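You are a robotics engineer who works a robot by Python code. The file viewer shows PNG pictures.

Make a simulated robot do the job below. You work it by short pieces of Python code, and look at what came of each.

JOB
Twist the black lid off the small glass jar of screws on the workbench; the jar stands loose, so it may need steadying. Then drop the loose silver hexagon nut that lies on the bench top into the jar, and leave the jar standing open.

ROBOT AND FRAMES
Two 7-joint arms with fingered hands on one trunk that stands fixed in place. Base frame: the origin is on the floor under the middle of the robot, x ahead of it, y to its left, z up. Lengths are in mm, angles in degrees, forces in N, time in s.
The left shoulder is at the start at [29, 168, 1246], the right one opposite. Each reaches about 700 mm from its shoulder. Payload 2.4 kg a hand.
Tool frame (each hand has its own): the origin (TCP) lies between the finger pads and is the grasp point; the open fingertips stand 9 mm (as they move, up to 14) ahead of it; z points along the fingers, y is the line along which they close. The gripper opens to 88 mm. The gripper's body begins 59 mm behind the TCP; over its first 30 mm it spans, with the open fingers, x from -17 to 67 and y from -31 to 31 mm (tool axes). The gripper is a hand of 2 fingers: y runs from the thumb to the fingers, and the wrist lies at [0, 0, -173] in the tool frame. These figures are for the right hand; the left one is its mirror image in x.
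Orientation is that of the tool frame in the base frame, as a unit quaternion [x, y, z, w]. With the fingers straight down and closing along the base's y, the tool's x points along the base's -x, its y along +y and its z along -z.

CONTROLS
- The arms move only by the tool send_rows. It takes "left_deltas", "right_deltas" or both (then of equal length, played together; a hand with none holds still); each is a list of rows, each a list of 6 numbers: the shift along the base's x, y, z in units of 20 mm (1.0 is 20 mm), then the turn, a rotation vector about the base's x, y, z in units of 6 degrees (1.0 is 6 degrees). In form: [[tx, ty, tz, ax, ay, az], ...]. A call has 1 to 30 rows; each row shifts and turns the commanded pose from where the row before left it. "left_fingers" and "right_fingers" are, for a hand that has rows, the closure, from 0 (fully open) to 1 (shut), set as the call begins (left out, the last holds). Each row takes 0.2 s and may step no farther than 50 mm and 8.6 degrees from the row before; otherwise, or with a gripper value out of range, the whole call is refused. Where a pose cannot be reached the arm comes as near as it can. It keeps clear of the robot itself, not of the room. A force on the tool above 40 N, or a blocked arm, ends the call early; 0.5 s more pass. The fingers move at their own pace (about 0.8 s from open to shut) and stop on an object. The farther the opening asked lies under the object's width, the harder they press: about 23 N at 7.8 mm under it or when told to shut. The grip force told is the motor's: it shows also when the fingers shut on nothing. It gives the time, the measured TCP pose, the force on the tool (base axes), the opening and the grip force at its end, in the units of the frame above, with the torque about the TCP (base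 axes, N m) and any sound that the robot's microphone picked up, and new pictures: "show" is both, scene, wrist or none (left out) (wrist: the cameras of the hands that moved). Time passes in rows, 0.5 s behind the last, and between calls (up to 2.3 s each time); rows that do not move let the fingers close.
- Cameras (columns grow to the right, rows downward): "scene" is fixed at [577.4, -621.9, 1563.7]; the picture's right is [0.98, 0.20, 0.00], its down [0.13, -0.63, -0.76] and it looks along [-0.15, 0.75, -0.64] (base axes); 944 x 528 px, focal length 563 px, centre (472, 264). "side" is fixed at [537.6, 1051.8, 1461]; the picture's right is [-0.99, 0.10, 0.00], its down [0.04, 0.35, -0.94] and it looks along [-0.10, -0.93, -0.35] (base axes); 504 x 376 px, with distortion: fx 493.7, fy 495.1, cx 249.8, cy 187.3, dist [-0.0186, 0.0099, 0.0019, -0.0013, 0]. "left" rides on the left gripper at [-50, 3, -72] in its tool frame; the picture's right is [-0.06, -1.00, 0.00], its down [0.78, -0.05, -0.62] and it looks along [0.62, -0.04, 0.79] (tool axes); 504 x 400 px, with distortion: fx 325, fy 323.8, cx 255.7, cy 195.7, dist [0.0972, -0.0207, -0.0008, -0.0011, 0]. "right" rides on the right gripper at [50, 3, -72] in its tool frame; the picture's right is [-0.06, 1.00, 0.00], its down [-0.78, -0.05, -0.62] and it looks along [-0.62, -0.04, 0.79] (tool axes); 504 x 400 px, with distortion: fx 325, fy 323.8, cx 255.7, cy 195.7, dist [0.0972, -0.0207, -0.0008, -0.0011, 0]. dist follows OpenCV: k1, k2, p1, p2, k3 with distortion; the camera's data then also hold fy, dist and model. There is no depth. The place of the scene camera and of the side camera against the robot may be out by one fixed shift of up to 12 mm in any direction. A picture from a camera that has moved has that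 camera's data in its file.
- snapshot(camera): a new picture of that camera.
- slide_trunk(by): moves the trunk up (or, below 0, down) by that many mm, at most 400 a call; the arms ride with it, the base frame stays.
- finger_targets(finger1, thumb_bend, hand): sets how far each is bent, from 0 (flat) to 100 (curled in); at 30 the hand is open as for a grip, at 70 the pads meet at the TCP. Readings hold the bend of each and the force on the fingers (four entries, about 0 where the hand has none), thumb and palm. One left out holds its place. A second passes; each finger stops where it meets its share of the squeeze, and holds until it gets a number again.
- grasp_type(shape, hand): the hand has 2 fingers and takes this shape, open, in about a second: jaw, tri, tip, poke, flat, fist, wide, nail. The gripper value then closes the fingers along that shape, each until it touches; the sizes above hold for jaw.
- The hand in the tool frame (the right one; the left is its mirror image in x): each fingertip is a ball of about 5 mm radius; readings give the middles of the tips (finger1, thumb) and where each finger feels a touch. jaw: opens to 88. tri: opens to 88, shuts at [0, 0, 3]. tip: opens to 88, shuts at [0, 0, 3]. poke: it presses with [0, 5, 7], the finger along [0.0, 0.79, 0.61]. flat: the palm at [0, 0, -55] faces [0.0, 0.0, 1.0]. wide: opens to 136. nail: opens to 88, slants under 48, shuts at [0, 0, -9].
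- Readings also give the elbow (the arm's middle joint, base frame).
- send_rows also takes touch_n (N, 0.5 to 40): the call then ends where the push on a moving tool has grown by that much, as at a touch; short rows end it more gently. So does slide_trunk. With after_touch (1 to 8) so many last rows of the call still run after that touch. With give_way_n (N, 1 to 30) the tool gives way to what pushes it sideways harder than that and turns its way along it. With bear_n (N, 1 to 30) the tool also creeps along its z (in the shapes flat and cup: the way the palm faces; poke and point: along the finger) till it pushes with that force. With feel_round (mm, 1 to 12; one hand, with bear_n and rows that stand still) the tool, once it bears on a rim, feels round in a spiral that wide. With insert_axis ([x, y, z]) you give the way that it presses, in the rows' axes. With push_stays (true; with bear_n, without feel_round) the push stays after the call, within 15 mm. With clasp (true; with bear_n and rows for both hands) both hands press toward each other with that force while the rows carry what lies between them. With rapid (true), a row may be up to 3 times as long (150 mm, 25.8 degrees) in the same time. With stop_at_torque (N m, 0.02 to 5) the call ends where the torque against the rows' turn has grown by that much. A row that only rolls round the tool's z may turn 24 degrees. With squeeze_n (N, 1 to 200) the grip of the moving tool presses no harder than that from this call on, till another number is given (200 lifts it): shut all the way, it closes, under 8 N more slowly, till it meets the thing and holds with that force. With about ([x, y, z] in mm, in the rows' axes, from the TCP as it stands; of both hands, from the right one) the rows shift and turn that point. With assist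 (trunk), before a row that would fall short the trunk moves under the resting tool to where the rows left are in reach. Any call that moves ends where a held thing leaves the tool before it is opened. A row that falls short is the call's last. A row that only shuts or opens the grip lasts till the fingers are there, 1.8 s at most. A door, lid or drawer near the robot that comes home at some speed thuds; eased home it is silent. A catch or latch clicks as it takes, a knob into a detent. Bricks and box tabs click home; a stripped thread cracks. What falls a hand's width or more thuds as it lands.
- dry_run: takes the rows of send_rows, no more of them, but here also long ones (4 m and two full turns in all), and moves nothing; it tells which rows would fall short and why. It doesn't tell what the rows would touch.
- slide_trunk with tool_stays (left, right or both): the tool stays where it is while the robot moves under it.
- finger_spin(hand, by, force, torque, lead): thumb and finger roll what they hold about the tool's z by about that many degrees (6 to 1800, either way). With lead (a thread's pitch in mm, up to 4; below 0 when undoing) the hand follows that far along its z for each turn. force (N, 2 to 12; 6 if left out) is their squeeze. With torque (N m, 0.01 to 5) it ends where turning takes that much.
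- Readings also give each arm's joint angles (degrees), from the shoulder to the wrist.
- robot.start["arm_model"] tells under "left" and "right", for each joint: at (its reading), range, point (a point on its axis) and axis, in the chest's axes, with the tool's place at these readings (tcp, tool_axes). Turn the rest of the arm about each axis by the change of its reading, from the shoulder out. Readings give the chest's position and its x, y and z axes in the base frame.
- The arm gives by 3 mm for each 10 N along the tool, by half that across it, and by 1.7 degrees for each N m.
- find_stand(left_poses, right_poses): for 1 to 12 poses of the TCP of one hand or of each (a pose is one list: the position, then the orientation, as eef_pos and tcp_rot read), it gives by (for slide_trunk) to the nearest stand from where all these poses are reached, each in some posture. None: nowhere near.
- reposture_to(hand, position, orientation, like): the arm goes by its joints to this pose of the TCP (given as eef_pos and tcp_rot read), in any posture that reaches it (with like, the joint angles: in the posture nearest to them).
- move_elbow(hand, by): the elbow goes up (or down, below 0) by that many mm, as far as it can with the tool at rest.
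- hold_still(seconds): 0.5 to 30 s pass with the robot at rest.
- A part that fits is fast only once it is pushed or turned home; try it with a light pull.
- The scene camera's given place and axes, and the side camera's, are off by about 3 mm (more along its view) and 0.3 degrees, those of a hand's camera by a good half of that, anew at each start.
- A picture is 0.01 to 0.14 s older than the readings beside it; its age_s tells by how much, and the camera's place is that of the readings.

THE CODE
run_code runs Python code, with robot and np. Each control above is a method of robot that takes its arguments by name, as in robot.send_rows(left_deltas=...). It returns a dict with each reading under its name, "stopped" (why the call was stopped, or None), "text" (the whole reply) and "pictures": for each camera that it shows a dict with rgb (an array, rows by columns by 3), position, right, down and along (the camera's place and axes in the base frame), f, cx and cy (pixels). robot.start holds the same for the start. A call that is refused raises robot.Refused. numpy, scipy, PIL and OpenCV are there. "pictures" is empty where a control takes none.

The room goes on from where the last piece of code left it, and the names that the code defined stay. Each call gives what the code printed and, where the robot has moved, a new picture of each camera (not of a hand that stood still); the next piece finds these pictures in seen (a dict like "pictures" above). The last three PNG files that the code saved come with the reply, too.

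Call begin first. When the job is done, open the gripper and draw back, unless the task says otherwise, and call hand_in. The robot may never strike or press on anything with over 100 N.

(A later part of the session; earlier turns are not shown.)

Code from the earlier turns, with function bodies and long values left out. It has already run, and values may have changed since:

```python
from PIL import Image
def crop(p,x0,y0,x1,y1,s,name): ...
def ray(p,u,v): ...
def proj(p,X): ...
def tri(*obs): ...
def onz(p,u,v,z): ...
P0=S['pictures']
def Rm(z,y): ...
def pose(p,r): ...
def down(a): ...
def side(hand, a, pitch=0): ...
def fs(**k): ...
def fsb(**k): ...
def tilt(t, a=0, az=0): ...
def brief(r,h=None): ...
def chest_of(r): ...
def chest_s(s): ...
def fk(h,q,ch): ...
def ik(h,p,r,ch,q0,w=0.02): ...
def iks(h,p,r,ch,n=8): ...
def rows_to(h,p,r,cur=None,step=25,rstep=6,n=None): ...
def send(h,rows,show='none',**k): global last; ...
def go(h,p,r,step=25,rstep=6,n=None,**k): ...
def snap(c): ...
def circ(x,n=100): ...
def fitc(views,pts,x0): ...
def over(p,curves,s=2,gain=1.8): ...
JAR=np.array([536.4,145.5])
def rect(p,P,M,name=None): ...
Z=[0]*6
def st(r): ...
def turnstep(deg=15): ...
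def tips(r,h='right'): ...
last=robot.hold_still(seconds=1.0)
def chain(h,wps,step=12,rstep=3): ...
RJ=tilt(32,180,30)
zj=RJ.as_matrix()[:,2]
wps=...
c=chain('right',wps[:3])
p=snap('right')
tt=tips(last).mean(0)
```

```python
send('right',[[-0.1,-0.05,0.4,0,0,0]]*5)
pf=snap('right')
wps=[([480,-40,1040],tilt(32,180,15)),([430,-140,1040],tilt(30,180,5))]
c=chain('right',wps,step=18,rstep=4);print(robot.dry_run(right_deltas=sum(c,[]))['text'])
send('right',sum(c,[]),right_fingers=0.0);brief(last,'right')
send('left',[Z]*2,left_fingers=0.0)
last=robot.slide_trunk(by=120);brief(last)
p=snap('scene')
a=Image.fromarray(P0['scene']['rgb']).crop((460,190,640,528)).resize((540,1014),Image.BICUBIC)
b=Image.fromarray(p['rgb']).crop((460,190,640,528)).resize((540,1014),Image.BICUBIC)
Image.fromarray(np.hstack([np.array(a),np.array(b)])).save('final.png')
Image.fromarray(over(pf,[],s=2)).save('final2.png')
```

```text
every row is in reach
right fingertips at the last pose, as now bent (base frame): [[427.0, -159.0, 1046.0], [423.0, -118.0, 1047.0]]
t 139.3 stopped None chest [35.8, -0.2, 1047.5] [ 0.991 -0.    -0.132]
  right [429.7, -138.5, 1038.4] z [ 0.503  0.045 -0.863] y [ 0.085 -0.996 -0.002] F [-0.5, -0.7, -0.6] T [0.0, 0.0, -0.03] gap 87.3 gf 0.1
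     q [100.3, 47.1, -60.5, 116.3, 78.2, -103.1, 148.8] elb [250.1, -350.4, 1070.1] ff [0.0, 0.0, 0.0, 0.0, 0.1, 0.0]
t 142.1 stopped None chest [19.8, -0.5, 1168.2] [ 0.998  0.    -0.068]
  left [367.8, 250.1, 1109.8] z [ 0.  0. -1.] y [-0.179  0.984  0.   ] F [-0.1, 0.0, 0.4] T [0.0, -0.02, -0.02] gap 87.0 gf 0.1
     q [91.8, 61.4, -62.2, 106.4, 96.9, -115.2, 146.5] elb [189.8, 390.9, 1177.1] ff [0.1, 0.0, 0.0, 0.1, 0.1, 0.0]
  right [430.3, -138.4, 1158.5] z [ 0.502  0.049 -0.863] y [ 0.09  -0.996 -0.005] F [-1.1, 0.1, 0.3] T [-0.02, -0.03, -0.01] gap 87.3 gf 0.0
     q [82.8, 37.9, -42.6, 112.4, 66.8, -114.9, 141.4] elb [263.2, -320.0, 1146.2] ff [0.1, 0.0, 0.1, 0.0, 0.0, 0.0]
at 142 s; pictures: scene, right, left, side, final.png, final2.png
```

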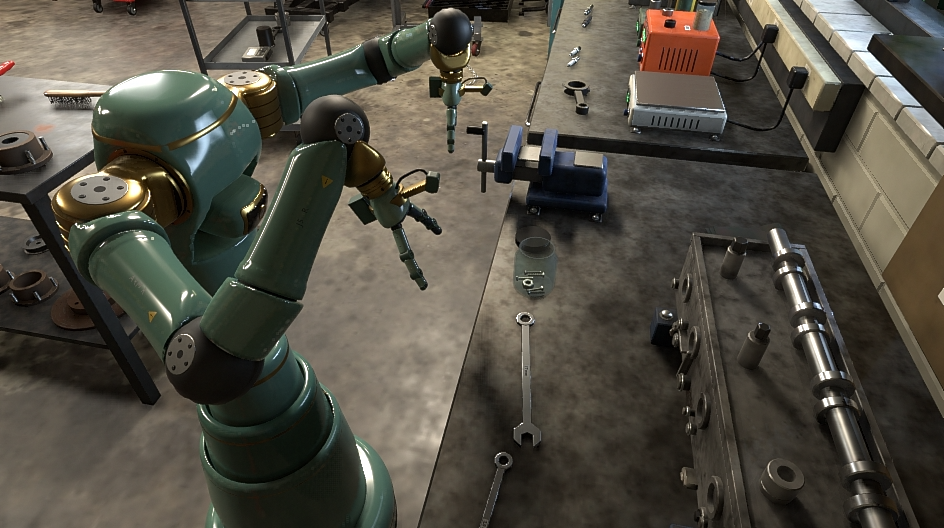

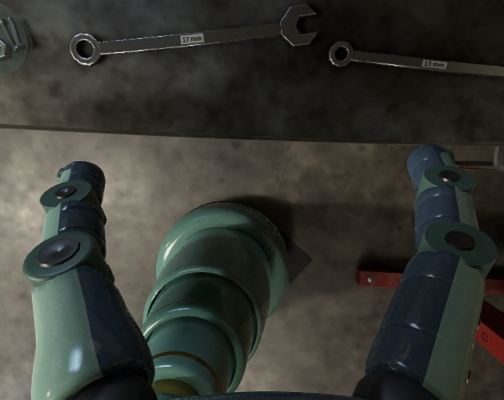

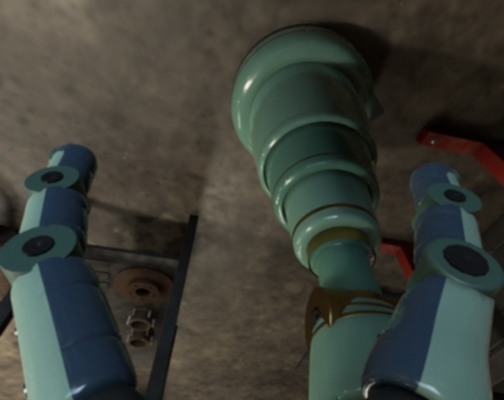

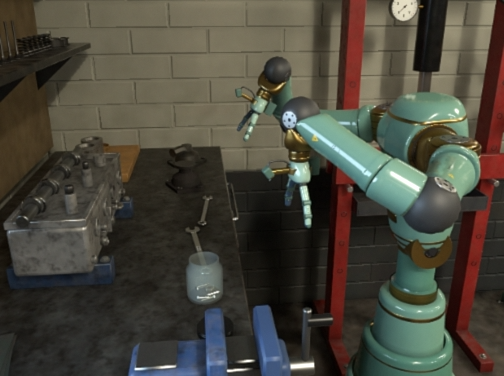

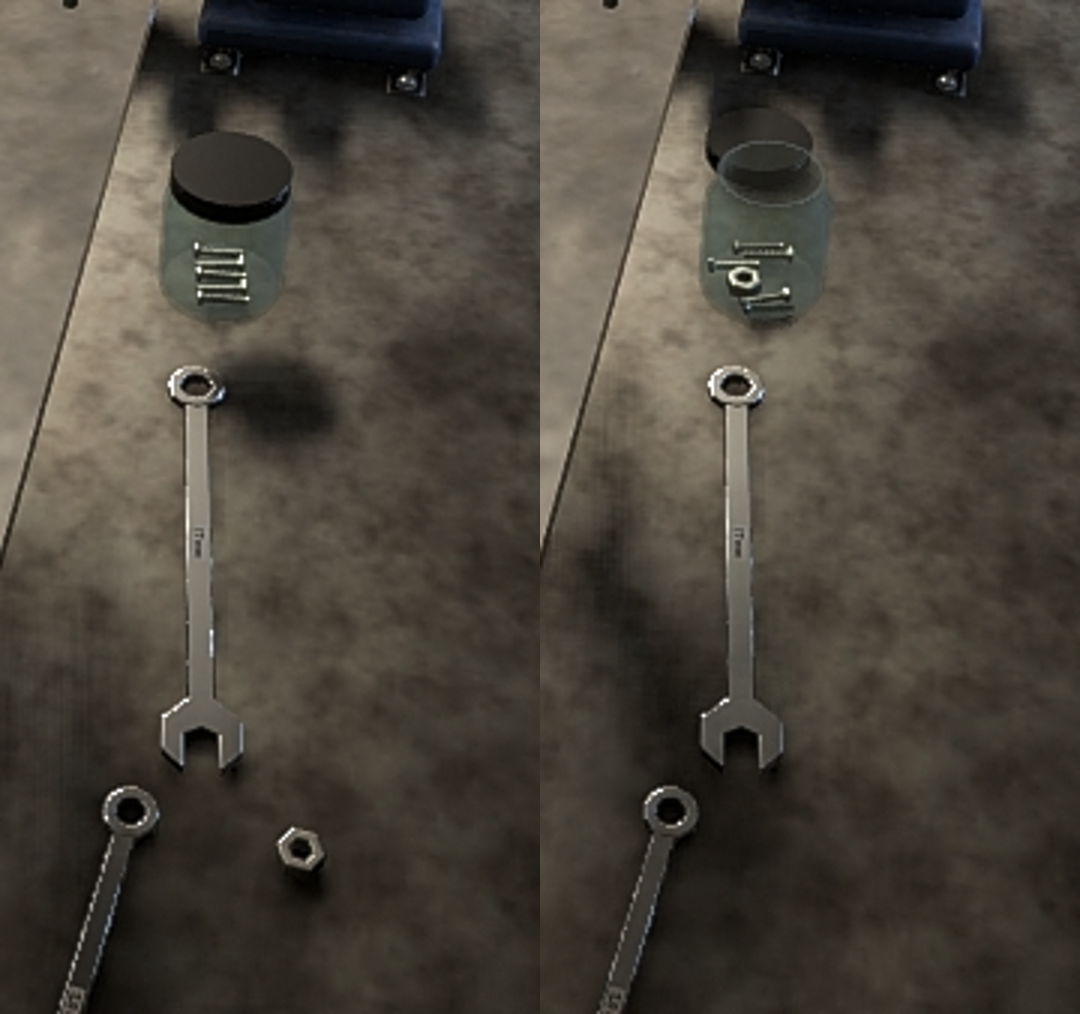

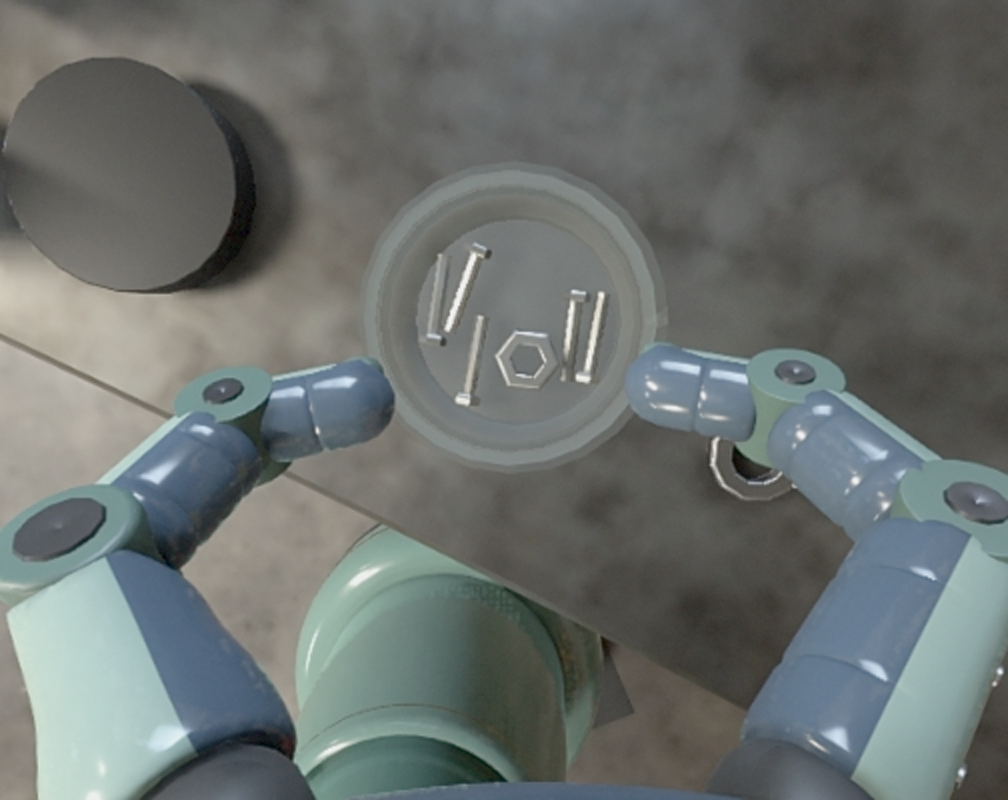

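Request:
hand_in()

```text
Handed in.
```

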